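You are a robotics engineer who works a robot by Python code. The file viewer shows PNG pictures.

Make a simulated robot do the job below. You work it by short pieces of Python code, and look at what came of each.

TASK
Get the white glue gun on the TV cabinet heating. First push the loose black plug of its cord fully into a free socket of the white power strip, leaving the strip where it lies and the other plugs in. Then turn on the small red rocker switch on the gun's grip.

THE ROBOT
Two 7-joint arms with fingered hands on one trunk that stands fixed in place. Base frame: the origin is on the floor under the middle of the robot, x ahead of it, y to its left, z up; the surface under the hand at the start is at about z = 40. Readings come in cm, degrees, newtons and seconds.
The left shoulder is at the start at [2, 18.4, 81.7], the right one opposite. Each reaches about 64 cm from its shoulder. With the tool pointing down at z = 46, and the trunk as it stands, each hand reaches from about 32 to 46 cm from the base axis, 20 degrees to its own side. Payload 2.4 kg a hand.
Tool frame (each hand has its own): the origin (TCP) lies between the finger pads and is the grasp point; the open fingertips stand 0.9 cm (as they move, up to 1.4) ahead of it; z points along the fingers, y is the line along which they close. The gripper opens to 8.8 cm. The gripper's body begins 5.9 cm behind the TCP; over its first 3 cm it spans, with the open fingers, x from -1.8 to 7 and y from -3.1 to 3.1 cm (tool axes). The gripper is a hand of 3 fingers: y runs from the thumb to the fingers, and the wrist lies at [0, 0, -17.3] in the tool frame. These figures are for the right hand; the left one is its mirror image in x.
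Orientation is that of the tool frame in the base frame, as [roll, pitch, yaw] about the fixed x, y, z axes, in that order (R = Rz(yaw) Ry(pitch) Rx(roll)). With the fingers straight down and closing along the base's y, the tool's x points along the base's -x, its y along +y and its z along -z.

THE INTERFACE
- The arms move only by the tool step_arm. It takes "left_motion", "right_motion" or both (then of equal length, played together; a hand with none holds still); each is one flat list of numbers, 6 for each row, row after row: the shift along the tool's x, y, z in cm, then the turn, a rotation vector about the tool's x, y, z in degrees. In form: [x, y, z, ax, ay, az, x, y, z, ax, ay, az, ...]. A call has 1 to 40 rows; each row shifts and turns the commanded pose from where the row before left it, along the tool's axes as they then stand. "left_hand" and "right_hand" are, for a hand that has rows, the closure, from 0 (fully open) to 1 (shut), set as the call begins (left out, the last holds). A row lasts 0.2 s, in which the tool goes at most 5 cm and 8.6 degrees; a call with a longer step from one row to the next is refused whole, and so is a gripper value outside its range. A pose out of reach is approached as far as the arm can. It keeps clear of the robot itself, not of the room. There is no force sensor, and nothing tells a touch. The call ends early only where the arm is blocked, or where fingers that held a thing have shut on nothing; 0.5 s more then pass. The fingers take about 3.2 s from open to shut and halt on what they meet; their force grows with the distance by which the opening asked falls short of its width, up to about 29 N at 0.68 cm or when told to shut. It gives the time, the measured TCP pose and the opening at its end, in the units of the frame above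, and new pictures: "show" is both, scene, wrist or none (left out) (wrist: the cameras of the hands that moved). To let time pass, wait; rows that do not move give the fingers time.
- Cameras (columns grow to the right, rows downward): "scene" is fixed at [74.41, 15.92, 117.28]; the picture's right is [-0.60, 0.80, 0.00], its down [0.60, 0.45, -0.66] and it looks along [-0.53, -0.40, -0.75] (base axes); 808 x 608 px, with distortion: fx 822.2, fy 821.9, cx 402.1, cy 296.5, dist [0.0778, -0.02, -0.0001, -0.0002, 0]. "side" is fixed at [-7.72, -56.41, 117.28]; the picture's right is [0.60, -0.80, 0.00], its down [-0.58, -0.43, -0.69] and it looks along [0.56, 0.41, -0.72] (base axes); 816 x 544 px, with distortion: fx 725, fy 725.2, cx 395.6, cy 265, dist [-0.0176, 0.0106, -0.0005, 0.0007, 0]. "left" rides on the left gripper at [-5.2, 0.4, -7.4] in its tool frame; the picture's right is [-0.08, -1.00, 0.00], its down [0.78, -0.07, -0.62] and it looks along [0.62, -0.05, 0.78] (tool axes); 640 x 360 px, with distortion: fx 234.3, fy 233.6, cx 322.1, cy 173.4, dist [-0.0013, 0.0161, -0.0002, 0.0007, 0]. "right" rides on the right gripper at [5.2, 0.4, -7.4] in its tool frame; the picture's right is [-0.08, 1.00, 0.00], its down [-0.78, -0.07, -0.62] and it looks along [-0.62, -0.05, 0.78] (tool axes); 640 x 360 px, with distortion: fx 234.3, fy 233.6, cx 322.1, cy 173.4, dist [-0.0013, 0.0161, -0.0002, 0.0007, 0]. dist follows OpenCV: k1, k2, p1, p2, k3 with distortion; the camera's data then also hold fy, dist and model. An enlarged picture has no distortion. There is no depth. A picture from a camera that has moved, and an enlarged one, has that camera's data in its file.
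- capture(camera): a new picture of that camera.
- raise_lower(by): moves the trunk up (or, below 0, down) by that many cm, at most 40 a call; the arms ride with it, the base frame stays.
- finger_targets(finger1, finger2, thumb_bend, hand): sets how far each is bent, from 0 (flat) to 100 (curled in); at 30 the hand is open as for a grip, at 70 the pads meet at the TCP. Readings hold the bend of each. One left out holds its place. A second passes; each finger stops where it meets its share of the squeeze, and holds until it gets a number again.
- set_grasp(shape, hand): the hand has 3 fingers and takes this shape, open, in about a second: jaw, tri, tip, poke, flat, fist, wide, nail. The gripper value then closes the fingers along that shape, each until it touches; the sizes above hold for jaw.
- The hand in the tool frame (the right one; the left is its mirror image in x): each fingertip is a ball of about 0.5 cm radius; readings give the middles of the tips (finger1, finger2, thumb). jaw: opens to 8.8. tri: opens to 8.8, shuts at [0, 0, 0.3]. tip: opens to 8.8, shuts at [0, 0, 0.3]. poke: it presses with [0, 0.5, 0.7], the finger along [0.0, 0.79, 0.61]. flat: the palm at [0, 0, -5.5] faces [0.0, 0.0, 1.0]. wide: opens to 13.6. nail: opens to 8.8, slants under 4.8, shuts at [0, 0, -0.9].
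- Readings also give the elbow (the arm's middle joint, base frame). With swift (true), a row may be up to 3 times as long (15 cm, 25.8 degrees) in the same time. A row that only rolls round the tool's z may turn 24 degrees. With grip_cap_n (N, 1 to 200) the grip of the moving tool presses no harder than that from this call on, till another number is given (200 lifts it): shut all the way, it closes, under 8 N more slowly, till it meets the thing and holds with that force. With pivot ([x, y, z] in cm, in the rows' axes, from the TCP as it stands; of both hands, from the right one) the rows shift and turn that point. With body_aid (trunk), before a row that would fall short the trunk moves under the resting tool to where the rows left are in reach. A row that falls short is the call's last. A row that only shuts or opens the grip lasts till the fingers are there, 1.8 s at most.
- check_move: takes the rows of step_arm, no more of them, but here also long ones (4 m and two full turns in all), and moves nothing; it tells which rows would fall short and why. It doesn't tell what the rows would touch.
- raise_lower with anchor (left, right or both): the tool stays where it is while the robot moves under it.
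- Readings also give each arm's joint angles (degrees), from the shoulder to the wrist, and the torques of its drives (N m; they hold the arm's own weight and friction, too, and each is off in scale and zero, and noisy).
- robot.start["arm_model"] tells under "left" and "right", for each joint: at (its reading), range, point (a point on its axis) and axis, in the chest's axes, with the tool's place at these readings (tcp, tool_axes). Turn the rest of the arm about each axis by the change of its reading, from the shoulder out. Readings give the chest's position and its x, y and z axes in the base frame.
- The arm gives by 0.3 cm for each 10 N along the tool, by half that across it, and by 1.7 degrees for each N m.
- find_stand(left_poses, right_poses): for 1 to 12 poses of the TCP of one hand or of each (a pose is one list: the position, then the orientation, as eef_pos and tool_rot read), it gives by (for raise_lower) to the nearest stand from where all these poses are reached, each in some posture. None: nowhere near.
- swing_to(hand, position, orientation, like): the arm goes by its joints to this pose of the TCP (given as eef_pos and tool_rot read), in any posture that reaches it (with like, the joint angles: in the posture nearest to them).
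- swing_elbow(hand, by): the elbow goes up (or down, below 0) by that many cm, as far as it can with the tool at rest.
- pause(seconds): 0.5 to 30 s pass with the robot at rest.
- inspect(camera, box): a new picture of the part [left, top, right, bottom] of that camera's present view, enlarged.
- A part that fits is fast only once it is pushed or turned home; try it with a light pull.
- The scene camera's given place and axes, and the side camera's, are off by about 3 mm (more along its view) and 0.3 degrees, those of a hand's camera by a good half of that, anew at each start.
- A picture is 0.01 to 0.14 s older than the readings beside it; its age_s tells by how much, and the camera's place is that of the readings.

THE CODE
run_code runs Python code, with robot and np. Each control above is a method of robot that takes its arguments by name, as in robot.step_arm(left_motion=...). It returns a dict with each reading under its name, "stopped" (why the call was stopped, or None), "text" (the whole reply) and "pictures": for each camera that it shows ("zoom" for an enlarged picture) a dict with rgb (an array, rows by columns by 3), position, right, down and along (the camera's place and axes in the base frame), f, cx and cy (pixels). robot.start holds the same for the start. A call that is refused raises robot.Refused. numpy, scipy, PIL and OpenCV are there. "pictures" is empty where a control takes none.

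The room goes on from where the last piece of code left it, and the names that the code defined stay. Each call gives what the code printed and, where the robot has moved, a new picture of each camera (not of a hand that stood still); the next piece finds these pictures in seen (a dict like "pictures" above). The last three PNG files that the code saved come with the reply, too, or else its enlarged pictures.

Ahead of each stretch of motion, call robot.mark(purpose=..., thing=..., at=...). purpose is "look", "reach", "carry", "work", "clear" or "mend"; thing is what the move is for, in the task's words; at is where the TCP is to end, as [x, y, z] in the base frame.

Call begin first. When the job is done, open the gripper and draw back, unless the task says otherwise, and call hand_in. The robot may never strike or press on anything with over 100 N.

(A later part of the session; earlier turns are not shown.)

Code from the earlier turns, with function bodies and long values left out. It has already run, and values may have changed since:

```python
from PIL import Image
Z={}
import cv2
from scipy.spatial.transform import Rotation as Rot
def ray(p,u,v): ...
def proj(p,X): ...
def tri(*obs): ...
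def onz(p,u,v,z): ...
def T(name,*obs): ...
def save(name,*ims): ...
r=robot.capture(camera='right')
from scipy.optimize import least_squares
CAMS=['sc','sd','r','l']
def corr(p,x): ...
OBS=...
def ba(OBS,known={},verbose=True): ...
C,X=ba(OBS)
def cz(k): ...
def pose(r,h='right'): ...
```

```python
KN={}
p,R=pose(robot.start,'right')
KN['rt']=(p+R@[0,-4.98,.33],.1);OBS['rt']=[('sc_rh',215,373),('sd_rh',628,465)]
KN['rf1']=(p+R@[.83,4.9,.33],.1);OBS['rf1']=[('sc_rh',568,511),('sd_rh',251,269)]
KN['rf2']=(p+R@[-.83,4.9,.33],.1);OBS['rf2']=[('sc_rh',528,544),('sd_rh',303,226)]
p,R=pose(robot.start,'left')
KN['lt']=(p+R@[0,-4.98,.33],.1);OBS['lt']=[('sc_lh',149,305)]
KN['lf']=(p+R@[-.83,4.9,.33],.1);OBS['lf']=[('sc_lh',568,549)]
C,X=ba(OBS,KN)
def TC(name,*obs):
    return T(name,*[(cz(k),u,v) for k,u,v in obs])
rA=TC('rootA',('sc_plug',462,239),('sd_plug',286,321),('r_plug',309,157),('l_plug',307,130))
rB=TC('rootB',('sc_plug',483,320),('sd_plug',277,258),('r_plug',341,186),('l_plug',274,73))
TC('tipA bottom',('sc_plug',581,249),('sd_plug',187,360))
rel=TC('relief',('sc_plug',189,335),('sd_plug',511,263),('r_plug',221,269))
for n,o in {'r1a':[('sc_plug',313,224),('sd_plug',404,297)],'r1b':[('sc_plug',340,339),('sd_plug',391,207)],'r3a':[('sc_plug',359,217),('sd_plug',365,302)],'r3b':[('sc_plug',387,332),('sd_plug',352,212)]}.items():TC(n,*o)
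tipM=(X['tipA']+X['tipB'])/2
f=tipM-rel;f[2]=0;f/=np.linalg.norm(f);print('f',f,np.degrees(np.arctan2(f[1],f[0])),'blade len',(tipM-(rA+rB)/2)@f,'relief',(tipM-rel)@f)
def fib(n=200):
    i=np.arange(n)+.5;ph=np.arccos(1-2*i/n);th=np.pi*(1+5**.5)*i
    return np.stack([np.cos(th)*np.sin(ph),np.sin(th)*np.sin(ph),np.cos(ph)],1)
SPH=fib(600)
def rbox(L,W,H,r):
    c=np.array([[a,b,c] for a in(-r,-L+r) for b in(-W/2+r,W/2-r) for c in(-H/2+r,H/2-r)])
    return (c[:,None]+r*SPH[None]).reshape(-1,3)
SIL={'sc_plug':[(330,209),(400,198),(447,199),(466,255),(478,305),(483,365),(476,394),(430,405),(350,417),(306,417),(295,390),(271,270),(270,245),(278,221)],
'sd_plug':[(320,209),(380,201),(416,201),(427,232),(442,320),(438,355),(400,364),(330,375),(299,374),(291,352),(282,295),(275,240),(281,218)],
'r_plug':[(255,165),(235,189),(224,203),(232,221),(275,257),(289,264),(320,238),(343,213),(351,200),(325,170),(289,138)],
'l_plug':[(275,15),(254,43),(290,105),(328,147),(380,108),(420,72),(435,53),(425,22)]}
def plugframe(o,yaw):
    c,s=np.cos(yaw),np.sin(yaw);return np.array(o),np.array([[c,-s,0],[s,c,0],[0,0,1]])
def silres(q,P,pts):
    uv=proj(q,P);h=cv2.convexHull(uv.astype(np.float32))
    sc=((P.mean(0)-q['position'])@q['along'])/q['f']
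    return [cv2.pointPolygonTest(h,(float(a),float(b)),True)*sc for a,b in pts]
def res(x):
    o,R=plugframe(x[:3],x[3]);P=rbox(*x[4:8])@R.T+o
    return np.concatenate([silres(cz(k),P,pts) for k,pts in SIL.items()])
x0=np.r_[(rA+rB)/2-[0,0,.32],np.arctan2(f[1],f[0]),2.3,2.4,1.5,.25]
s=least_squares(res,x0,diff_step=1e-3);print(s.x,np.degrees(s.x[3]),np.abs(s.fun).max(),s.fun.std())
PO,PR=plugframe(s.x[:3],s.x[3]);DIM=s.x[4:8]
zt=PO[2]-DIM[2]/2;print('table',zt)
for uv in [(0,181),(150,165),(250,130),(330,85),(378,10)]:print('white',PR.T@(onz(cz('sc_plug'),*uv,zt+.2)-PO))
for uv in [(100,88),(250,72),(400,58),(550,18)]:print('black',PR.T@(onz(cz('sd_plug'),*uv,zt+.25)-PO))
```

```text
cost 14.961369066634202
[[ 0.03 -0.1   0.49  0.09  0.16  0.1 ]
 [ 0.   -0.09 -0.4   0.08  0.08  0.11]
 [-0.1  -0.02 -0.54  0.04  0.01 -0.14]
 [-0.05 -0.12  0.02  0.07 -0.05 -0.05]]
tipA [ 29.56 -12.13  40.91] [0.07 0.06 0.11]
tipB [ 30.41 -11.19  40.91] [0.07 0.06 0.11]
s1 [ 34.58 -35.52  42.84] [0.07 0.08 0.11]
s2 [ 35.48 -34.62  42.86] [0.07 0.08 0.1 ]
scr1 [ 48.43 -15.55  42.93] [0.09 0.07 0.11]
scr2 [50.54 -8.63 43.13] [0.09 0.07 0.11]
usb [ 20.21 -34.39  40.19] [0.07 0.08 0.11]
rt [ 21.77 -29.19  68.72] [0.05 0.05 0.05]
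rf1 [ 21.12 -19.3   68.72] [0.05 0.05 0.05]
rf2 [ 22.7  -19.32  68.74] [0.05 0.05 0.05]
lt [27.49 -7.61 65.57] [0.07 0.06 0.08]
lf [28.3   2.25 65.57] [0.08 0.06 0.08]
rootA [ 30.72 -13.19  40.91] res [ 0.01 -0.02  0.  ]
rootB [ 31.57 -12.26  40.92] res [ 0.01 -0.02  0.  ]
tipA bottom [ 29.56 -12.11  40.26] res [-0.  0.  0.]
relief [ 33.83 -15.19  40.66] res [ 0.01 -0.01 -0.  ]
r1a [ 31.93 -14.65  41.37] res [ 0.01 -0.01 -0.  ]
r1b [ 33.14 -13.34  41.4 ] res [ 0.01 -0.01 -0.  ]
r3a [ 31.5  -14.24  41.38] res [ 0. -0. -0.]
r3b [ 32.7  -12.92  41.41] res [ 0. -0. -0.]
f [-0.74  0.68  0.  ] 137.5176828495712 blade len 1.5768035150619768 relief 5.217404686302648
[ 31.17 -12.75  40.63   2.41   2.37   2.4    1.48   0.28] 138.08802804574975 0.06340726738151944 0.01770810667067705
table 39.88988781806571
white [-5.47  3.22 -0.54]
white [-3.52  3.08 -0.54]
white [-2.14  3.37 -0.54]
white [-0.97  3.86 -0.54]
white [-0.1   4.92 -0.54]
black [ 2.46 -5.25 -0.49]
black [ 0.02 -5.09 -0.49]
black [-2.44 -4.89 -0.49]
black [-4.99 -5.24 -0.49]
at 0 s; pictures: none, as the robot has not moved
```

```python
def cbox(a,b,c,r):
    k=np.array([[i*(a/2-r),j*(b/2-r),l*(c/2-r)] for i in(-1,1) for j in(-1,1) for l in(-1,1)])
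    return (k[:,None]+r*SPH[None]).reshape(-1,3)
Rc=np.array([[-.08,1,0],[-.78,-.07,-.62],[-.62,-.05,.78]]).T
pr,Rr=pose(robot.start,'right');pl,Rl=pose(robot.start,'left')
def hous(x):return (cbox(*x[3:6],.25)+x[:3])@Rc.T+[5.2,.4,-7.4]
def res(x):
    P=hous(x)
    return np.r_[silres(cz('sd_rh'),P@Rr.T+pr,[(93,213),(105,182),(122,162),(100,226),(150,250),(195,266),(210,243),(222,212)]),
      silres(cz('sc_lh'),(P*[-1,1,1])@Rl.T+pl,[(228,280),(245,245),(265,221),(234,295),(270,317),(300,332),(320,310),(339,275)]),
      silres(cz('sc_rh'),P@Rr.T+pr,[(537,53),(570,60),(585,35),(598,5)])]
s=least_squares(res,[0.01,0.01,-.8,2.2,2.2,1.4],diff_step=1e-2);print(s.x,s.fun.std());HO=hous(s.x);print(HO.min(0),HO.max(0))
for ph in(50,55,60,65):
    d=np.array([np.sin(np.radians(ph)),0,np.cos(np.radians(ph))]);h=np.array([d[2],0,-d[0]])
    print(ph,'below tcp',(HO@d).max(),'horiz',(HO@h).min(),(HO@h).max())
SO=(X['s1']+X['s2'])/2
e1=onz(cz('sd_strip'),70,236,SO[2]-.1);e2=onz(cz('sd_strip'),800,146,SO[2]-.1);d=e1-e2;print('yaw',np.degrees(np.arctan2(d[1],d[0])))
e1=onz(cz('sc_strip'),700,180,SO[2]-.1);e2=onz(cz('sc_strip'),70,246,SO[2]-.1);d=e1-e2;print('yaw',np.degrees(np.arctan2(d[1],d[0])))
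_,SR=plugframe(SO,np.arctan2(d[1],d[0]))
S=lambda P:(np.array(P)-SO)@SR
print('strip end',S(onz(cz('sc_strip'),722,250,SO[2])))
print('sw',S(TC('a',('sc_strip',583,223),('sd_strip',233,333))),S(TC('b',('sc_strip',672,226),('sd_strip',138,348))))
def curve3(k1,pts1,k2,pts2):
    pts2=np.array(pts2,float);t=np.linspace(0,len(pts2)-1,400)
    d2=np.stack([np.interp(t,range(len(pts2)),pts2[:,i]) for i in(0,1)],1);out=[]
    q1,q2=cz(k1),cz(k2)
    for u,v in pts1:
        c=[tri((q1,u,v),(q2,*w)) for w in d2];e=[np.linalg.norm(r[0]) for _,r in c];i=np.argmin(e);out.append((c[i][0],e[i]))
    return out
for P,e in curve3('sc_strip',[(230,138),(280,182),(330,243),(380,312),(430,378),(480,428),(530,461),(600,487),(700,508)],'sd_strip',[(655,95),(620,65),(570,46),(530,42),(480,55),(420,90),(360,123),(300,148),(240,165),(150,183),(80,178),(0,160)]):print('white',S(P),round(e,2))
for P,e in curve3('sc_cord',[(252,300),(275,253),(330,230),(380,212),(430,178),(480,153),(530,156)],'sd_cord',[(400,240),(428,265),(420,290),(370,315),(335,340),(300,380),(270,408),(245,415),(200,408),(150,397)]):print('black',S(P),round(e,2))
```

```text
[ 0.02  0.04 -1.27  1.38  1.31  2.  ] 0.06746357044369268
[ 4.89 -0.28 -9.5 ] [ 7.02  1.23 -7.33]
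50 below tcp -0.14998340959505435 horiz 9.24522863310421 11.303594486808382
55 below tcp 0.7749569760303731 horiz 9.269360448689977 11.349540203169635
60 below tcp 1.7370618302361063 horiz 9.201332473897612 11.331164820900748
65 below tcp 2.686583231250241 horiz 9.059273698917396 11.228796031042506
yaw 134.71872146672388
yaw 134.78472239042
strip end [ 6.86 -0.08  0.  ]
a [ 31.91 -33.19  43.29] res [ 0.01 -0.01  0.  ]
b [ 30.51 -31.61  42.98] res [ 0.03 -0.04  0.  ]
sw [3.53 0.89 0.44] [5.64 0.77 0.12]
white [-3.91 -1.02  6.86] 0.0
white [-2.9  -1.81  6.06] 0.0
white [-2.   -2.5   4.55] 0.01
white [-1.12 -3.15  2.68] 0.01
white [-0.22 -3.8   0.85] 0.01
white [ 0.75 -4.35 -0.56] 0.0
white [ 1.82 -4.74 -1.53] 0.01
white [ 3.39 -5.11 -2.38] 0.01
white [ 5.72 -5.71 -2.86] 0.01
black [ 0.31 -7.56 -2.21] 0.0
black [ 1.79 -7.1   0.71] 0.01
black [ 4.34 -4.26 -1.62] 0.01
black [ 6.88 -2.99 -2.23] 0.01
black [ 9.58 -0.71 -2.74] 0.0
black [12.32  0.58 -2.71] 0.01
black [14.86 -0.15 -2.52] 0.01
at 0 s; pictures: none, as the robot has not moved
```

```python
from scipy.spatial.transform import Slerp
from math import comb
UP=np.array([0,0,1.])
def toolR(yaw,th):
    f=np.array([np.cos(np.radians(yaw)),np.sin(np.radians(yaw)),0]);t=np.radians(th)
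    z=f*np.sin(t)-UP*np.cos(t);x=f*np.cos(t)+UP*np.sin(t)
    return np.stack([x,np.cross(z,x),z],1)
def rows(start,poses):
    p,R=start;o=[]
    for q,Q in poses:
        o+=list(R.T@(q-p))+list(np.degrees(Rot.from_matrix(R.T@Q).as_rotvec()));p,R=q,Q
    return [float(a) for a in o]
def ease(t):t=np.clip(t,0,1);return t*t*(3-2*t)
def bez(P,s):n=len(P)-1;return sum(comb(n,i)*s**i*(1-s)**(n-i)*np.array(P[i],float) for i in range(n+1))
def path(start,end,n,via=[],rw=(0,1)):
    sl=Slerp([0,1],Rot.from_matrix([start[1],end[1]]))
    return [(bez([start[0]]+via+[end[0]],ease(t)),sl(float(ease((t-rw[0])/(rw[1]-rw[0])))).as_matrix()) for t in np.arange(1,n+1)/n]
def lim(r):
    a=np.array(r).reshape(-1,6);return np.linalg.norm(a[:,:3],axis=1).max(),np.linalg.norm(a[:,3:],axis=1).max()
def show(r,h='right'):
    print('stopped',r['stopped'],'clock',r['clock'])
    for k in['eef_pos','tool_rot','finger_gap','bend','fingertips','joint angles','joint torques','elbow']:print(' ',k,r[h+'_'+k])
    print('  chest',r['chest position'])
TH=25;YP=137.7;YS=134.75
_,PR=plugframe(PO,np.radians(YP))
Rg=toolR(YP,TH)
mid=PO+PR@[-1.35,0,0];mid[2]=zt+1.0
pg=mid-Rg[:,2]*0.7
pre=pg+UP*2.2
CMD=pose(robot.start)
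P1=path(CMD,(pre,Rg),14,via=[pre+UP*10],rw=(0,.9))
Ri=toolR(YS,TH-90)
pi_=SO-Ri@(Rg.T@(PO-pg))
P2=path((pg,Rg),(pi_+UP*3,Ri),22,via=[pg+UP*9,pi_+UP*9],rw=(.1,.95))
r1=rows(CMD,P1+[(pg,Rg)]+P2+[(pi_,Ri)]);print(lim(r1),pg,pi_)
print(robot.check_move(right_motion=r1)['text'])
```

```text
(np.float64(3.401876829961908), np.float64(7.21520552260442)) [ 32.39 -13.86  41.52] [ 34.4  -34.43  44.5 ]
every row is in reach
right fingertips at the last pose, as now bent (base frame): [[37.8, -30.9, 43.6], [38.3, -31.4, 45.1], [31.0, -38.1, 44.4]]
at 0 s; pictures: scene, side
```

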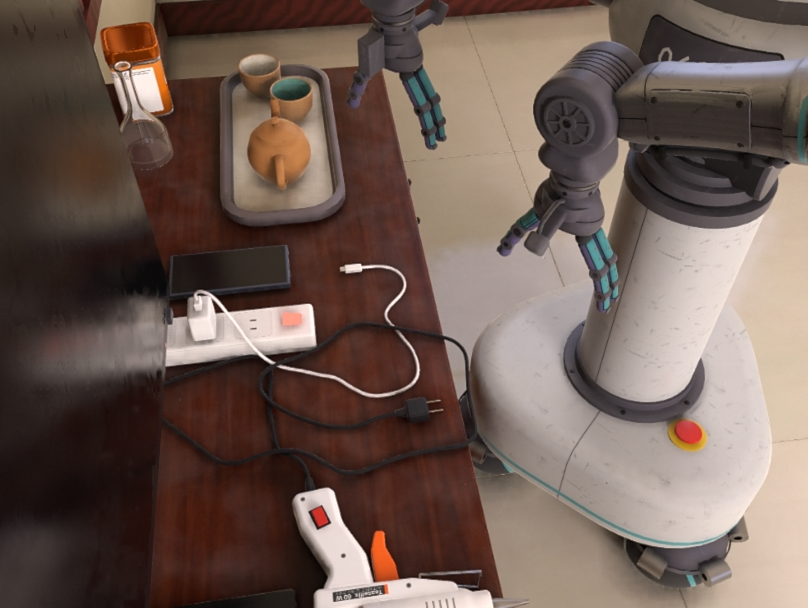

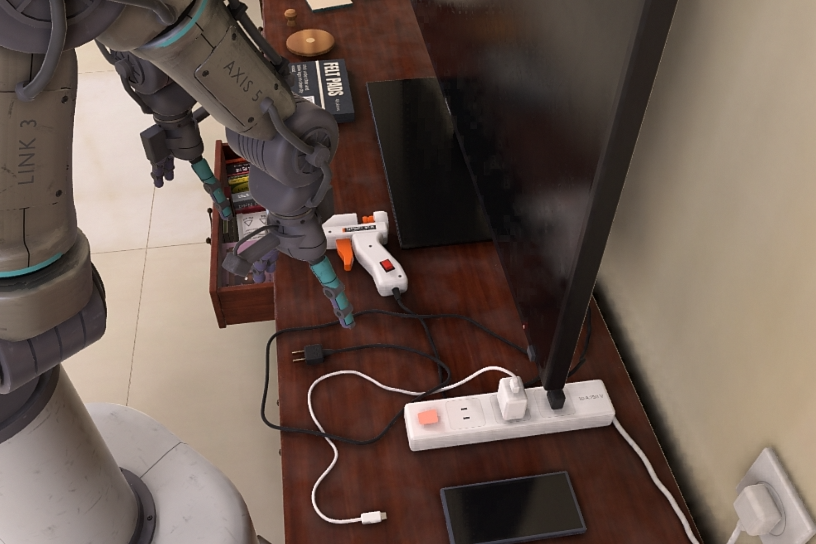

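```python
def go(poses,**kw):
    global CMD,LAST
    r=robot.step_arm(right_motion=rows(CMD,poses),**kw);CMD=poses[-1];LAST=r;show(r)
    p,R=pose(r);print('  err pos',p-CMD[0],'rot',np.degrees(Rot.from_matrix(R@CMD[1].T).as_rotvec()))
    return r
robot.mark(purpose='reach',thing='loose black plug',at=[float(a) for a in pg])
r=go(P1,right_hand=0.57)
print(r['text'])
def zoom(name,cam,P,half):
    c={'scene':'sc','side':'sd','right':'r','left':'l'}[cam]
    q=corr(robot.capture(camera=cam)['pictures'][cam],C[CAMS.index(c)]);H,W=q['rgb'].shape[:2]
    u,v=proj(q,P)[0];hv=half*H/W
    u=np.clip(u,half,W-half);v=np.clip(v,hv,H-hv)
    Z[c+'_'+name]=robot.inspect(camera=cam,box=[int(u-half),int(v-hv),int(u+half),int(v+hv)])['pictures']['zoom']
    return c+'_'+name
zoom('pre','scene',pg,65);zoom('pre','side',pg,68);zoom('pre','right',PO,90)
```

```text
stopped None clock 3.1
  eef_pos [32.44, -13.78, 43.72]
  tool_rot [-179.8, -24.9, 137.8]
  finger_gap 3.8
  bend [53.0, 53.0, 52.0]
  fingertips [[0.76, 2.41, 0.41], [-0.76, 2.41, 0.42], [0.05, -2.53, 0.21]]
  joint angles [87.8, 3.6, 5.7, 62.2, 13.5, -46.2, -61.9]
  joint torques [7.86, 0.65, 0.41, -1.11, 0.0, -0.02, -0.05]
  elbow [25.88, -19.57, 77.97]
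  chest [-0.01, 0.07, 81.7]
  err pos [ 0.05  0.08 -0.  ] rot [-0.2   0.05  0.18]
clock: 3.1
left_eef_pos: [27.51, -2.62, 65.85]
left_tool_rot: [-180.0, 0.0, -179.9]
left_finger_gap: 8.8
left_shape: jaw
left_bend: [30.0, 30.0, 30.0]
left_fingertips: [[-0.88, 4.88, 0.23], [0.81, 4.87, 0.38], [0.04, -5.01, 0.31]]
left_joint angles: [111.0, 6.0, 71.8, 101.8, 108.3, 71.2, -0.5]
left_joint torques: [6.82, 0.59, 2.42, -0.2, -0.05, -0.06, 0.09]
left_elbow: [24.76, 18.61, 89.26]
right_eef_pos: [32.44, -13.78, 43.72]
right_tool_rot: [-179.8, -24.9, 137.8]
right_finger_gap: 3.8
right_shape: jaw
right_bend: [53.0, 53.0, 52.0]
right_fingertips: [[0.76, 2.41, 0.41], [-0.76, 2.41, 0.42], [0.05, -2.53, 0.21]]
right_joint angles: [87.8, 3.6, 5.7, 62.2, 13.5, -46.2, -61.9]
right_joint torques: [7.86, 0.65, 0.41, -1.11, 0.0, -0.02, -0.05]
right_elbow: [25.88, -19.57, 77.97]
right joints allow a turn about the tool's z of: [260.0, -140.0]
trunk travel left (down, up): [-3.0, 80.0]
chest position: [-0.01, 0.07, 81.7]
chest axes: [[1.0, 0.0, -0.0003], [0.0, 1.0, 0.0], [0.0003, 0.0, 1.0]]
at 3 s; pictures: scene, right, side, 027_zoom.png, 029_zoom.png, 031_zoom.png
```

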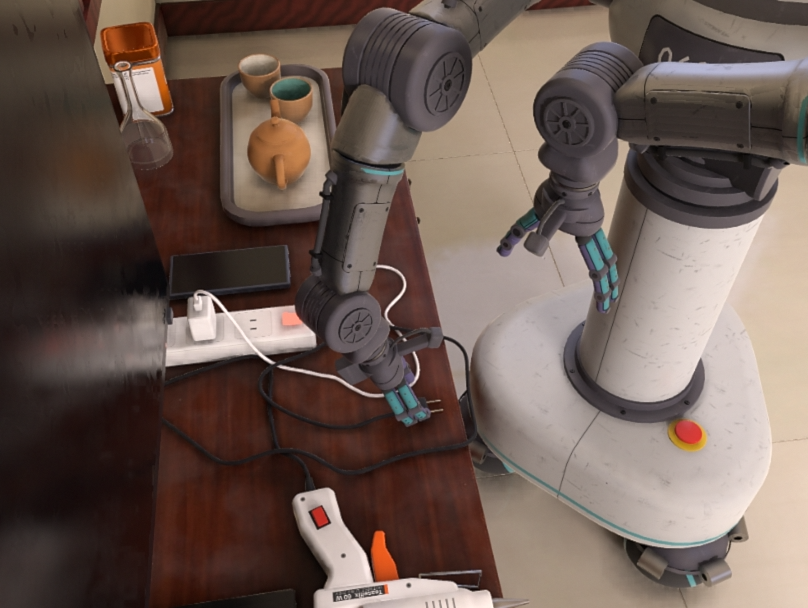

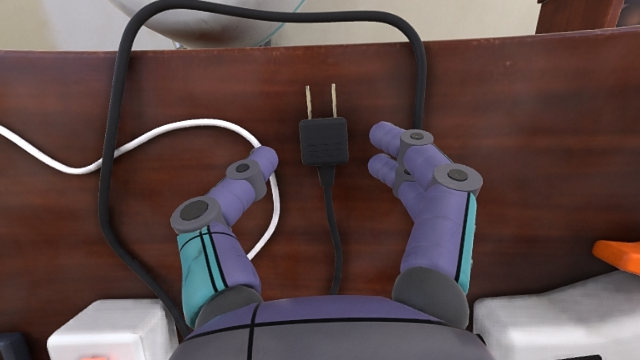

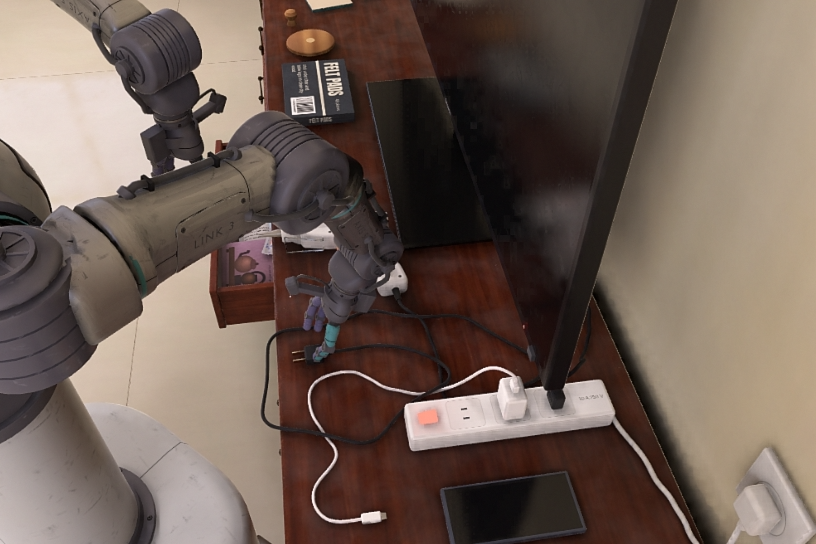

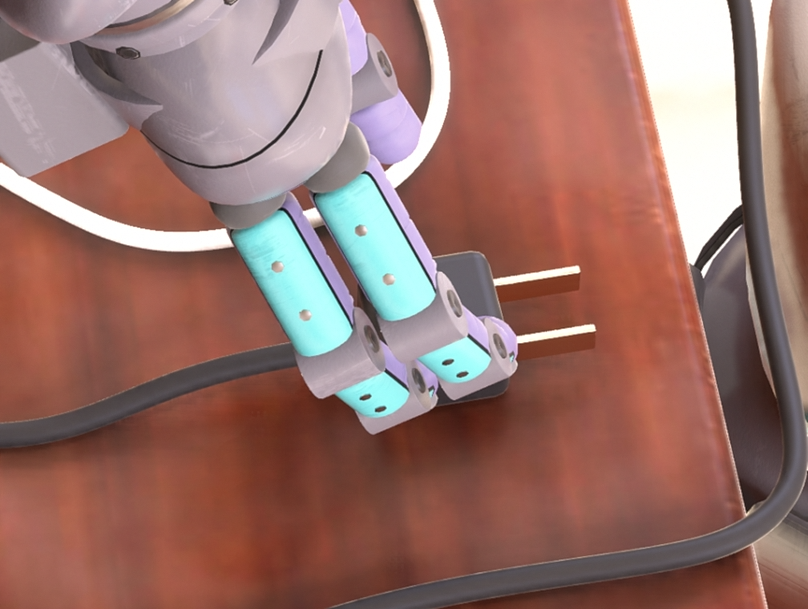

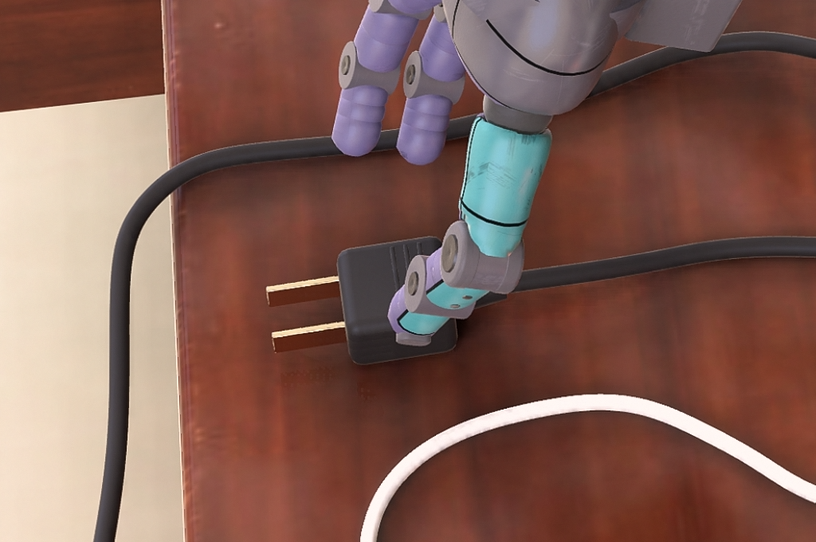

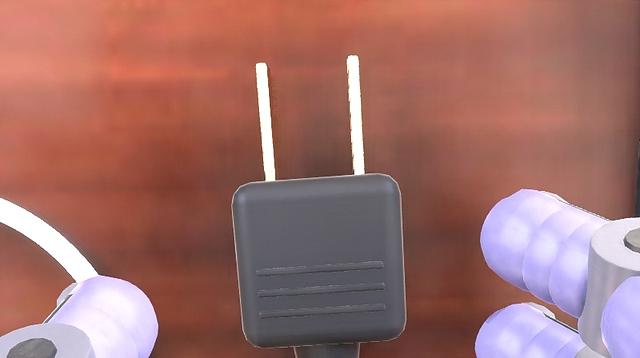

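```python
OBS['tipA']+=[('r_pre',261.5,63.5)];OBS['tipB']+=[('r_pre',353,56)]
OBS['r1a']=[('sc_plug',313,223),('sd_plug',404,297),('r_pre',260,315)]
OBS['r1b']=[('sc_plug',340,339),('sd_plug',391,206),('r_pre',386,307)]
OBS['r3a']=[('sc_plug',359,216),('sd_plug',365,302),('r_pre',257,271)]
OBS['r3b']=[('sc_plug',387,332),('sd_plug',352,211),('r_pre',384,264)]
p,R=pose(LAST)
KN['pf1']=(p+R@[.8,2.41,.38],.08);OBS['pf1']=[('sd_pre',357,132),('r_pre',524,236)]
KN['pf2']=(p+R@[-.8,2.41,.38],.08);OBS['pf2']=[('sd_pre',421,141),('r_pre',514,344)]
KN['pt']=(p+R@[0,-2.5,.28],.08);OBS['pt']=[('sc_pre',391,132),('r_pre',114,323)]
C,X=ba(OBS,KN)
SIL['r_pre']=[(300,179),(340,176),(385,174),(399,188),(403,250),(406,315),(397,337),(370,342),(280,347),(250,343),(241,300),(233,210),(238,188)]
def res(x):
    o,R=plugframe(x[:3],x[3]);P=rbox(*x[4:8])@R.T+o
    return np.concatenate([silres(cz(k),P,pts) for k,pts in SIL.items()])
s=least_squares(res,np.r_[PO,np.radians(YP),DIM],diff_step=1e-3);print(s.x,np.degrees(s.x[3]),np.abs(s.fun).max(),s.fun.std())
PO=s.x[:3];DIM=s.x[4:8];zt=PO[2]-DIM[2]/2;print('table',zt)
for a,b in[((261.5,63.5),(270,180)),((353,56),(359,174))]:
    d=onz(cz('r_pre'),*a,X['tipA'][2])-onz(cz('r_pre'),*b,X['tipA'][2]);print(np.degrees(np.arctan2(d[1],d[0])))
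for n in['pf1','pf2','pt']:print(n,'plug frame',PR.T@(X[n]-PO),'tool',R.T@(X[n]-p))
q=cz('r_pre');print('ball r',43*((X['pf1']-q['position'])@q['along'])/q['f'],44*((X['pt']-q['position'])@q['along'])/q['f'])
```

```text
cost 20.424236145603523
[[ 0.04 -0.09  0.55  0.1   0.17  0.06]
 [ 0.04 -0.08 -0.37  0.09  0.02  0.12]
 [ 0.04  0.01 -0.59  0.08 -0.1  -0.17]
 [-0.07 -0.11  0.04  0.06 -0.06 -0.05]]
tipA [ 29.53 -12.09  40.95] [0.04 0.04 0.06]
tipB [ 30.38 -11.15  40.95] [0.04 0.04 0.06]
s1 [ 34.55 -35.47  42.86] [0.05 0.05 0.07]
s2 [ 35.46 -34.57  42.88] [0.05 0.05 0.06]
scr1 [ 48.39 -15.5   42.95] [0.05 0.04 0.06]
scr2 [50.5  -8.59 43.16] [0.05 0.05 0.07]
usb [ 20.18 -34.34  40.21] [0.05 0.05 0.07]
rt [ 21.76 -29.16  68.71] [0.05 0.05 0.05]
rf1 [ 21.11 -19.28  68.73] [0.04 0.04 0.05]
rf2 [ 22.69 -19.3   68.74] [0.04 0.04 0.05]
lt [27.48 -7.6  65.57] [0.07 0.05 0.08]
lf [28.28  2.26 65.59] [0.07 0.05 0.08]
r1a [ 31.9  -14.62  41.42] [0.04 0.04 0.06]
r1b [ 33.12 -13.3   41.45] [0.04 0.04 0.06]
r3a [ 31.46 -14.2   41.42] [0.04 0.04 0.06]
r3b [ 32.68 -12.88  41.45] [0.04 0.04 0.06]
pf1 [ 33.38 -11.47  43.69] [0.04 0.04 0.06]
pf2 [ 34.4  -12.39  43.03] [0.04 0.04 0.06]
pt [ 30.64 -15.51  43.48] [0.04 0.04 0.06]
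[ 31.15 -12.71  40.67   2.41   2.37   2.39   1.5    0.27] 137.93959434603448 0.06781423822208857 0.017506517613556087
table 39.917386423520234
137.30839352191558
137.44482615701514
pf1 plug frame [-0.82 -2.42  3.02] tool [0.76 2.35 0.38]
pf2 plug frame [-2.19 -2.43  2.36] tool [-0.76  2.35  0.4 ]
pt plug frame [-1.51  2.42  2.81] tool [ 0.05 -2.5   0.3 ]
ball r 0.4818941046742965 0.5272711429677169
at 3 s; pictures: none, as the robot has not moved
```

```python
pg=CMD[0]+PR[:,0]*0.19-UP*2.54
robot.mark(purpose='reach',thing='loose black plug',at=[float(a) for a in pg])
r=go(path(CMD,(pg,Rg),5))
r=go([CMD],right_hand=1.0)
zoom('g','scene',pg,65);zoom('g','side',pg,68);zoom('g','right',PO-PR[:,0]*.5,100)
```

```text
stopped None clock 4.6
  eef_pos [32.17, -13.63, 41.26]
  tool_rot [-179.9, -24.9, 138.0]
  finger_gap 3.78
  bend [53.0, 54.0, 52.0]
  fingertips [[0.76, 2.41, 0.41], [-0.75, 2.21, 0.4], [0.05, -2.53, 0.21]]
  joint angles [81.2, 3.1, 6.1, 54.3, 13.3, -47.3, -61.8]
  joint torques [6.99, 1.06, -0.04, -1.68, -0.16, 0.35, 0.01]
  elbow [25.29, -18.91, 75.4]
  chest [-0.04, 0.08, 81.71]
  err pos [-0.08  0.1   0.08] rot [-0.13 -0.01  0.34]
stopped None clock 7.7
  eef_pos [32.2, -13.67, 41.23]
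  tool_rot [-179.9, -24.8, 138.0]
  finger_gap 2.13
  bend [64.0, 64.0, 58.0]
  fingertips [[0.84, 1.38, 0.26], [-0.77, 1.24, 0.26], [-0.02, -1.5, 0.11]]
  joint angles [81.2, 3.1, 6.0, 54.3, 13.3, -47.3, -61.8]
  joint torques [7.05, 0.21, -0.03, -0.93, -0.1, -0.06, 0.04]
  elbow [25.15, -19.57, 75.49]
  chest [-0.02, 0.07, 81.7]
  err pos [-0.05  0.06  0.05] rot [-0.2  -0.09  0.34]
at 8 s; pictures: scene, right, side, 036_zoom.png, 038_zoom.png, 040_zoom.png
```

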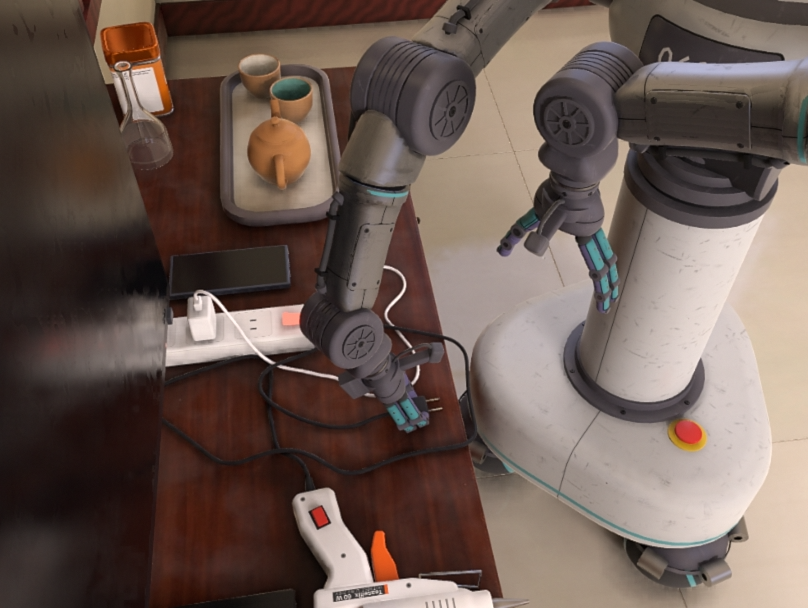

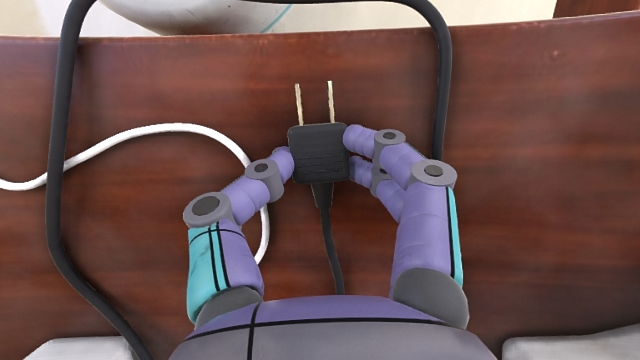

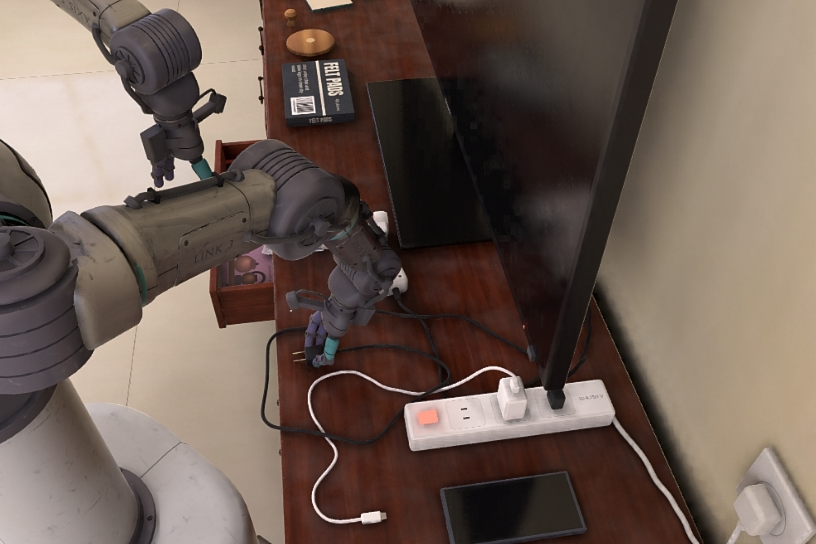

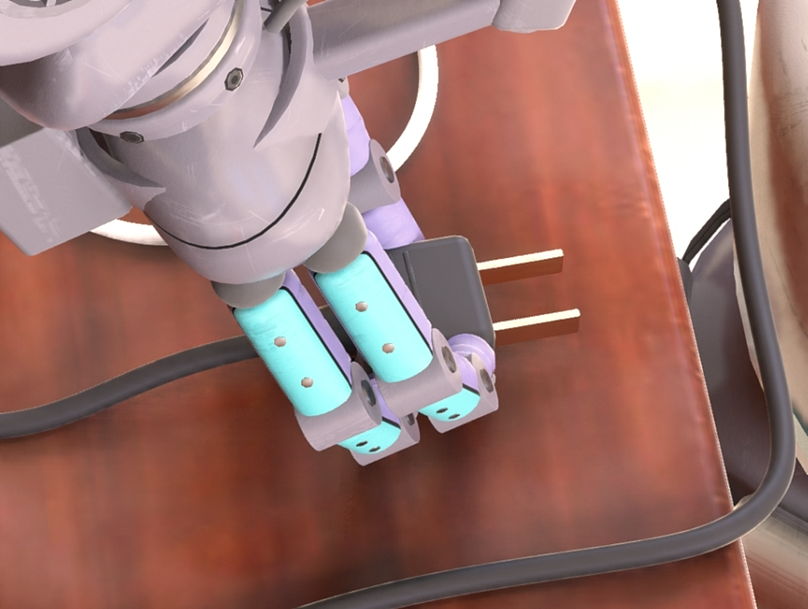

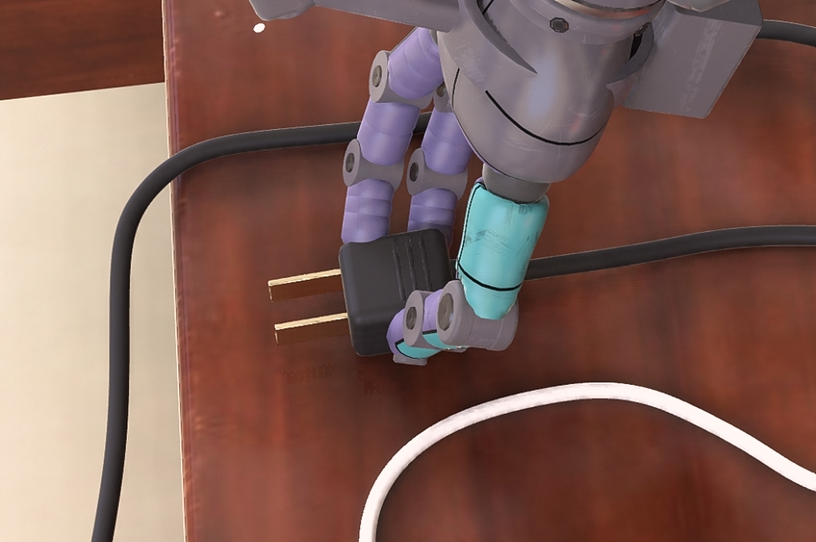

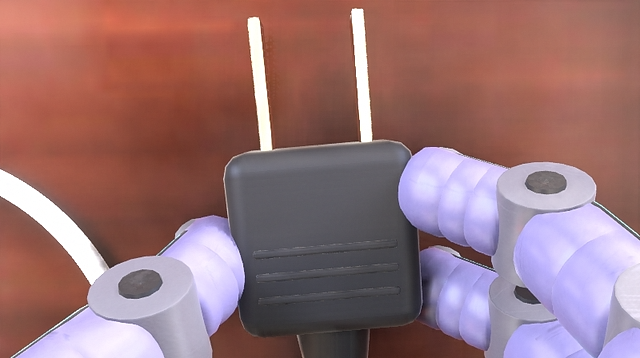

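```python
for n in['tipA','tipB','r1a','r1b','r3a','r3b']:print(n,PR.T@(X[n]-PO))
MP={'tipA':[1.6,.635,.3],'tipB':[1.6,-.635,.3],'rootA':[0,.635,.3],'rootB':[0,-.635,.3],'r1a':[-1.85,.9,.76],'r1b':[-1.85,-.9,.76],'r3a':[-1.25,.9,.76],'r3b':[-1.25,-.9,.76],'tipAb':[1.6,.635,-.32],'tipBb':[1.6,-.635,-.32]}
def fitplug(obs,o0,R0,sil={}):
    def res(x):
        R=R0@Rot.from_rotvec(x[3:]).as_matrix();o=o0+x[:3];r=[]
        for n,k,u,v in obs:
            c,d=ray(cz(k),u,v);P=o+R@MP[n];e=(P-c)-d*((P-c)@d);r+=list(e*(2 if k[0]=='r' else 1))
        for k,pts in sil.items():r+=silres(cz(k),rbox(*DIM)@R.T+o,pts)
        return np.array(r)
    s=least_squares(lambda y:res(y-1),np.ones(6),diff_step=1e-3);x=s.x-1
    print('fit rms',s.fun.std(),'max',np.abs(s.fun).max())
    return o0+x[:3],R0@Rot.from_rotvec(x[3:]).as_matrix()
o,Rp=fitplug([('tipA','r_g',254,18),('tipB','r_g',357.5,9),('r1a','r_g',259,301),('r1b','r_g',399,289),('r3a','r_g',253,254),('r3b','r_g',397,242),
('tipA','sc_g',562,253),('tipB','sc_g',579,313),('tipA','sd_g',275,327),('tipB','sd_g',269,283),('r3b','sd_g',391,237),('r1b','sd_g',416,233)],PO,PR,
{'r_g':[(225,175),(232,250),(241,320),(265,336),(400,325),(422,300),(300,146),(390,141)]})
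print(PR.T@(o-PO),np.degrees(Rot.from_matrix(PR.T@Rp).as_rotvec()))
p,R=pose(LAST);GO,GR=R.T@(o-p),R.T@Rp;print(GO,GR)
for t in LAST['right_fingertips']:print(GR.T@(t-GO))
```

```text
tipA [1.61 0.63 0.28]
tipB [ 1.61 -0.64  0.28]
r1a [-1.84  0.9   0.75]
r1b [-1.85 -0.89  0.78]
r3a [-1.24  0.89  0.76]
r3b [-1.25 -0.91  0.78]
fit rms 0.04227160234530023 max 0.09971030739714593
[-0.03  0.05  0.03] [3.98 0.33 0.99]
[ 1.04 -0.04  1.07] [[ 0.91  0.02  0.42]
 [-0.01 -1.    0.07]
 [ 0.42 -0.07 -0.9 ]]
[-0.54 -1.36  0.74]
[-2.   -1.25  0.05]
[-1.35  1.5   0.32]
at 8 s; pictures: none, as the robot has not moved
```

```python
SO=(X['s1']+X['s2'])/2;_,SR=plugframe(SO,np.radians(YS))
RT=np.stack([-UP,SR[:,1],SR[:,0]],1);print(np.linalg.det(RT))
def tcp_for(h):
    R=RT@GR.T;return SO+UP*h-R@GO,R
e=tcp_for(1.6+1.0)
P2=path(CMD,e,23,via=[CMD[0]+UP*13,e[0]+UP*8+SR[:,0]*2],rw=(.15,.95))
rr=rows(CMD,P2);print(lim(rr));t=robot.check_move(right_motion=rr)['text'];print(t)
assert 'every row' in t
robot.mark(purpose='carry',thing='loose black plug',at=[float(a) for a in e[0]])
r=go(P2)
zoom('h','scene',SO+UP*2,65);zoom('h','side',SO+UP*2,68);zoom('h','right',SO+UP*2,110)
```

```text
1.0
(np.float64(2.004131023436403), np.float64(7.320324062204091))
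every row is in reach
right fingertips at the last pose, as now bent (base frame): [[35.4, -33.6, 46.0], [35.9, -34.0, 47.5], [33.6, -35.8, 46.8]]
stopped None clock 12.8
  eef_pos [34.72, -34.63, 46.88]
  tool_rot [178.7, 65.0, 137.5]
  finger_gap 2.09
  bend [63.0, 63.0, 58.0]
  fingertips [[0.84, 1.38, 0.26], [-0.77, 1.24, 0.26], [-0.02, -1.72, 0.23]]
  joint angles [80.0, -5.4, -19.3, 95.1, 36.0, 64.1, -63.1]
  joint torques [6.47, 0.72, -0.92, -0.28, 0.15, 0.21, -0.04]
  elbow [25.15, -17.16, 75.29]
  chest [-0.02, 0.07, 81.72]
  err pos [0.1  0.02 0.01] rot [-0.15  0.    0.04]
at 13 s; pictures: scene, right, side, 045_zoom.png, 047_zoom.png, 049_zoom.png
```

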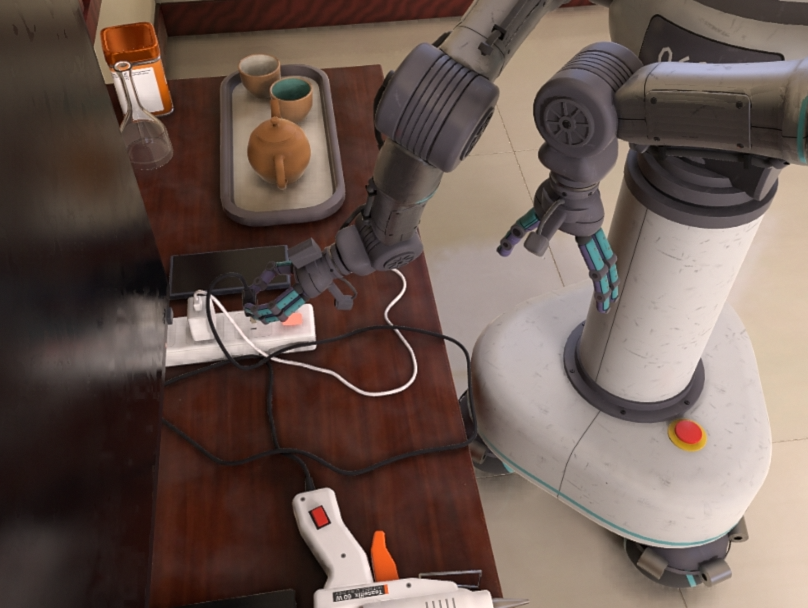

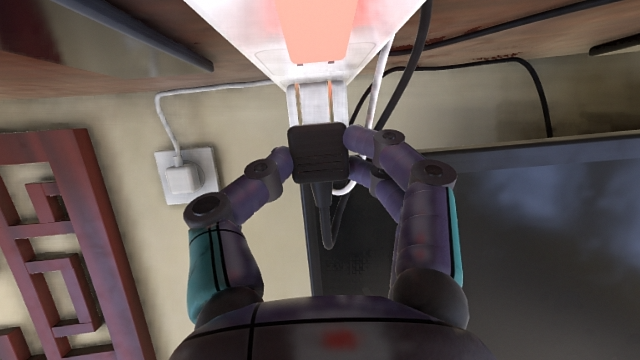

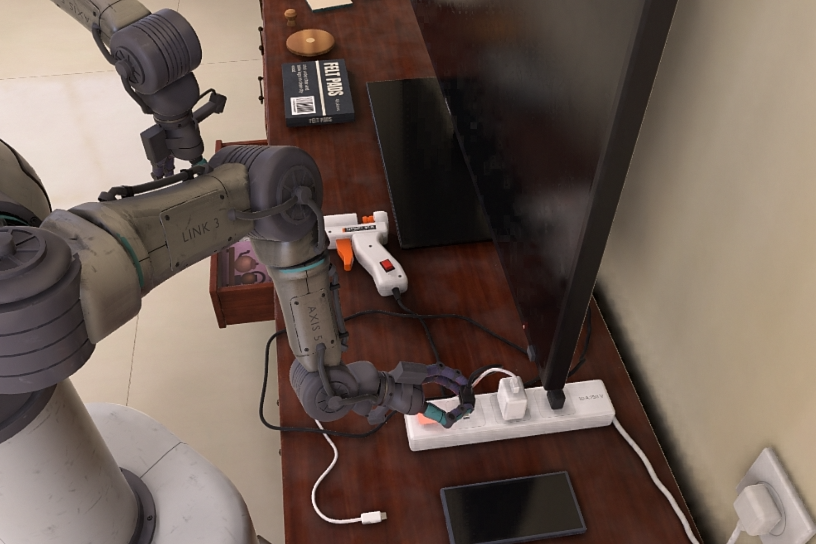

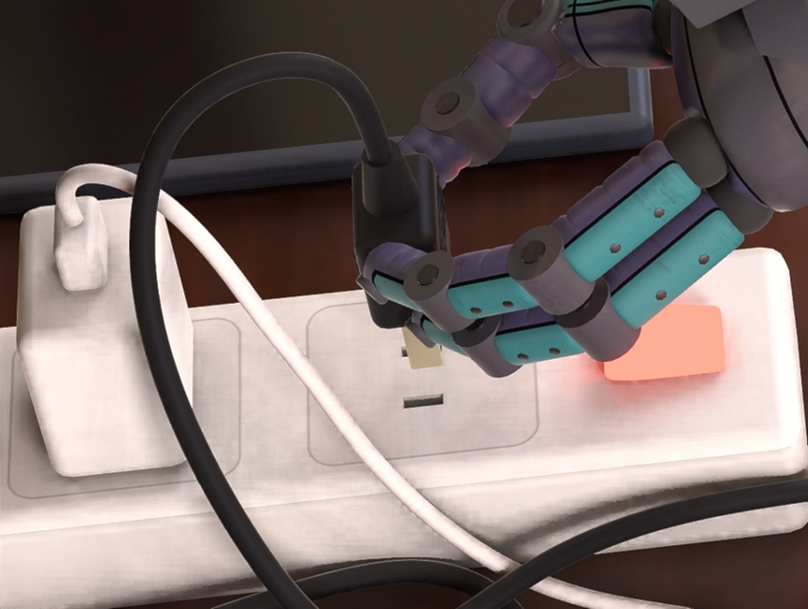

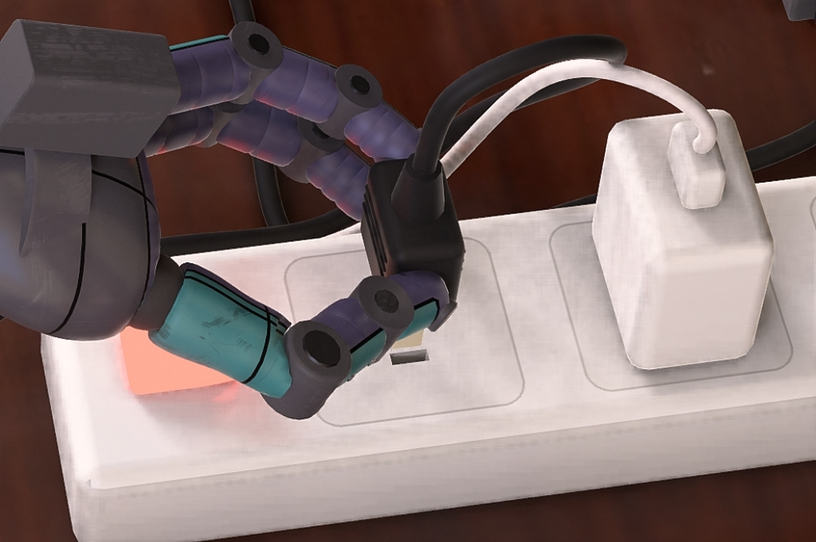

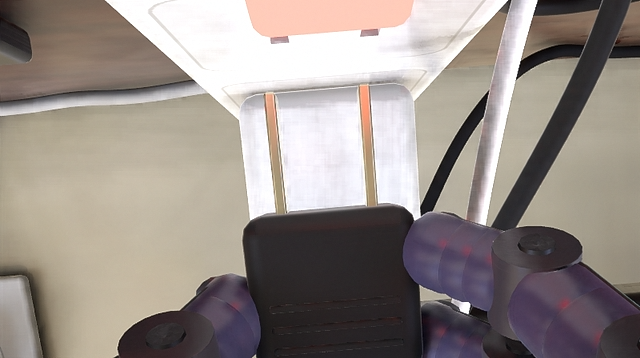

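```python
def crop(k,name,box,s):
    q=dict(Z[k]);l,t,r_,b=box
    q['rgb']=cv2.resize(q['rgb'][t:b,l:r_],None,fx=s,fy=s,interpolation=cv2.INTER_CUBIC)
    q['f']*=s;q['cx']=(q['cx']-l+.5)*s-.5;q['cy']=(q['cy']-t+.5)*s-.5;Z[name]=q;return q['rgb']
zoom('h2','right',SO+UP*.9,53)
save('a.png',crop('sc_h','sc_h3',(350,290,510,430),5))
save('b.png',crop('sd_h','sd_h3',(340,280,480,400),6))
save('c.png',crop('r_h2','r_h3',(120,0,520,358),2))
```

```text
at 13 s; pictures: a.png, b.png, c.png
```

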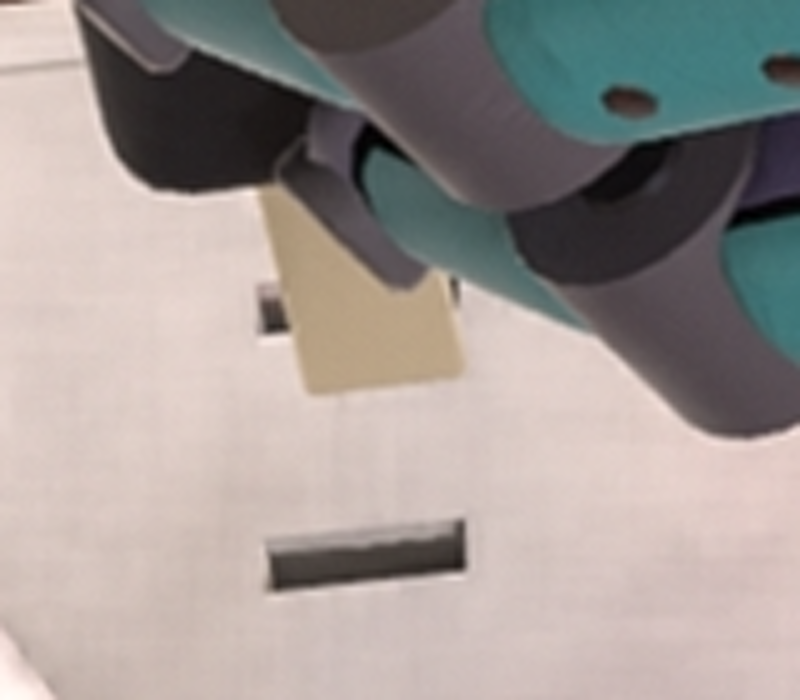

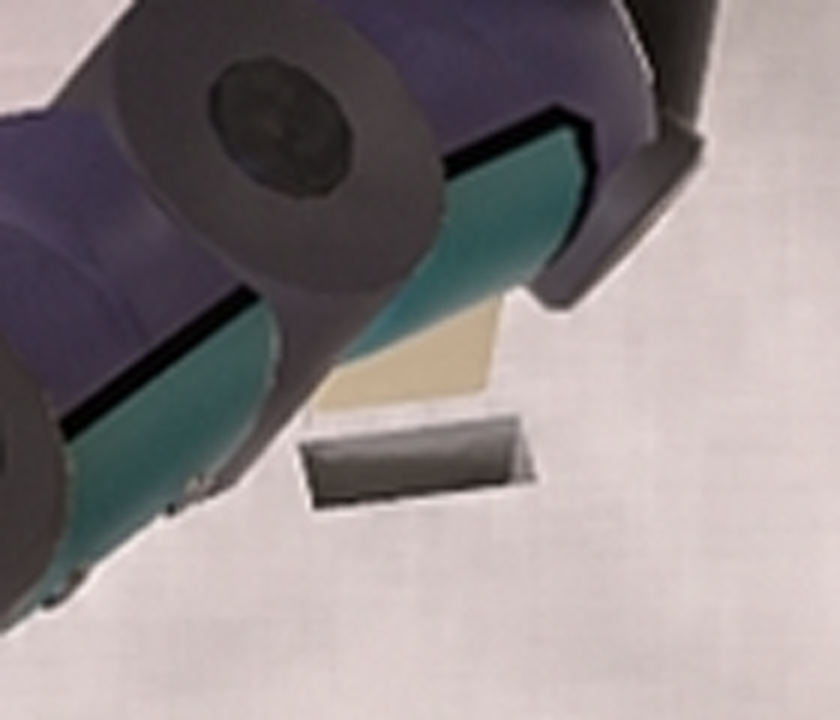

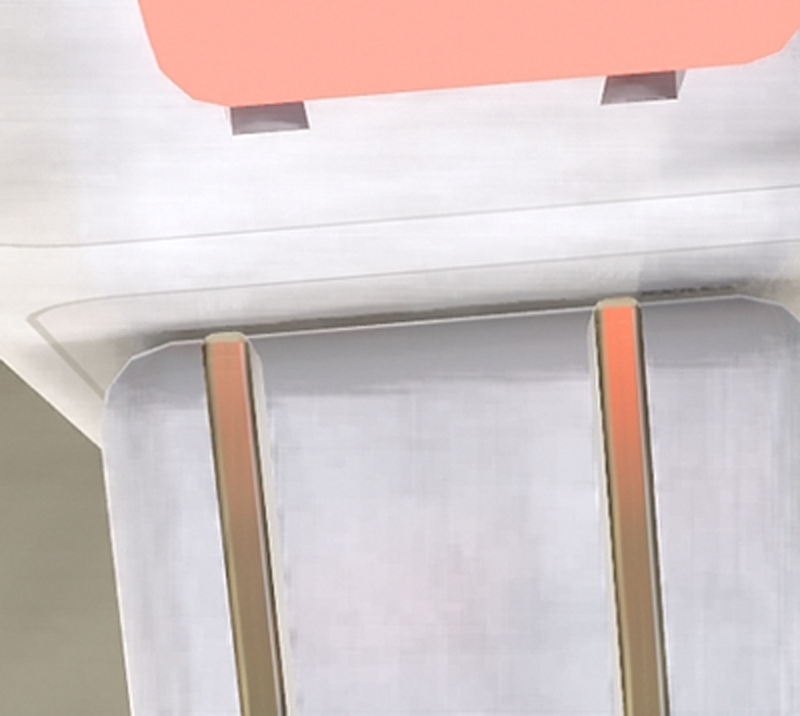

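```python
def localcam(k,pts):
    q=cz(k);A=np.eye(3)*.02;b=np.zeros(3)
    for P,(u,v) in pts:
        o,d=ray(q,u,v);M=np.eye(3)-np.outer(d,d);A+=M;b+=M@(SO+SR@P-o)
    sh=np.linalg.solve(A,b);z=dict(Z[k]);z['position']=z['position']+sh;Z[k+'L']=z
    print(k,'shift',SR.T@sh,'px res',np.array([proj(cz(k+'L'),SO+SR@P)[0]-uv for P,uv in pts]).ravel());return k+'L'
a,b,c=.39,.5,.77
localcam('r_h3',[([-a,c,0],(233,135)),([-a,b,0],(310,128)),([-a,-b,0],(601,105)),([-a,-c,0],(677,99))])
localcam('sc_h3',[([-a,-b,0],(266,540)),([a,-b,0],(465,519)),([a,-c,0],(466,572)),([-a,-c,0],(271,592))])
localcam('sd_h3',[([a,b,0],(300,443)),([-a,b,0],(520,417)),([-a,c,0],(537,483)),([a,c,0],(314,510))])
for k in['r','sc','sd']:
    Z[k+'_hL']=dict(Z[k+'_h'],position=Z[k+'_h3L']['position'])
MP.update(Bo1=[1.6,-.7,-.31],Bo2=[1.6,-.7,.31],Ao1=[1.6,.7,-.31],Ao2=[1.6,.7,.31],rel=[-3.62,0,0])
p,R=pose(LAST)
o,Rp=fitplug([('tipA','r_h3L',226,339),('tipB','r_h3L',618,303),('rootA','r_hL',280,212),('rootB','r_hL',371.5,205),
('Bo1','sc_h3L',309,396),('Bo2','sc_h3L',466,378),('Ao1','sd_h3L',487,391),('Ao2','sd_h3L',310,412),('rel','sc_hL',378,154),('rel','sd_hL',424,167)],p+R@GO,R@GR,
{'r_hL':[(243,240),(246,270),(310,210),(350,206),(395,204)],'sc_hL':[(353,180),(353,220),(378,324),(390,328),(432,160),(445,220)],'sd_hL':[(361,225),(368,175),(458,215),(463,255)]})
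print('pred',S(p+R@GO),'fit',S(o),'tip',S(o+Rp@[1.6,0,0]),'rot err in S',SR.T@np.degrees(Rot.from_matrix(Rp@RT.T).as_rotvec()))
```

```text
r_h3 shift [-0.05  0.24 -0.06] px res [ 0.96  0.25  1.59  0.77 -2.28 -0.18 -0.85 -0.64]
sc_h3 shift [-0.   -0.02  0.01] px res [-5.55 -1.99  4.79 -3.1   5.44 -1.06 -9.28  1.14]
sd_h3 shift [0.   0.   0.01] px res [-5.64  0.94  3.22 -2.04  3.41  1.33 -2.93  3.43]
fit rms 0.022484106816361777 max 0.07053186653081146
pred [-0.05 -0.08  2.62] fit [0.14 0.19 2.37] tip [0.18 0.18 0.77] rot err in S [-0.21 -1.45  0.17]
at 13 s; pictures: none, as the robot has not moved
```

```python
def adjust(tip,dtip,rv):
    p,R=pose(LAST);D=Rot.from_rotvec(np.radians(SR@rv)).as_matrix()
    t=SO+SR@tip
    return CMD[0]+SR@dtip+(D@(p-t)-(p-t)),D@CMD[1]
tip=S(o+Rp@[1.6,0,0])
e=adjust(tip,np.array([0,0,.22])-tip,np.array([0.1,0.9,-0.1]))
robot.mark(purpose='carry',thing='loose black plug',at=[float(a) for a in e[0]])
r=go(path(CMD,e,3))
zoom('i','scene',SO+UP*2,65);zoom('i','side',SO+UP*2,68);zoom('i','right',SO+UP*1.5,110);zoom('i2','right',SO+UP*.7,53)
save('a.png',crop('sc_i','sc_i3',(350,290,510,430),5))
save('b.png',crop('sd_i','sd_i3',(340,280,480,400),6))
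save('c.png',crop('r_i2','r_i3',(120,0,520,358),2))
```

```text
stopped None clock 13.6
  eef_pos [34.69, -34.5, 46.3]
  tool_rot [179.0, 65.4, 137.7]
  finger_gap 2.09
  bend [63.0, 63.0, 58.0]
  fingertips [[0.84, 1.38, 0.26], [-0.77, 1.24, 0.26], [-0.02, -1.72, 0.23]]
  joint angles [78.4, -5.4, -19.2, 92.8, 37.0, 63.9, -64.1]
  joint torques [6.88, 0.44, -0.83, -0.37, 0.18, 0.18, -0.04]
  elbow [25.05, -17.25, 74.4]
  chest [-0.02, 0.06, 81.72]
  err pos [-0.16  0.11 -0.01] rot [0.2  0.35 0.06]
at 14 s; pictures: scene, right, side, a.png, b.png, c.png
```

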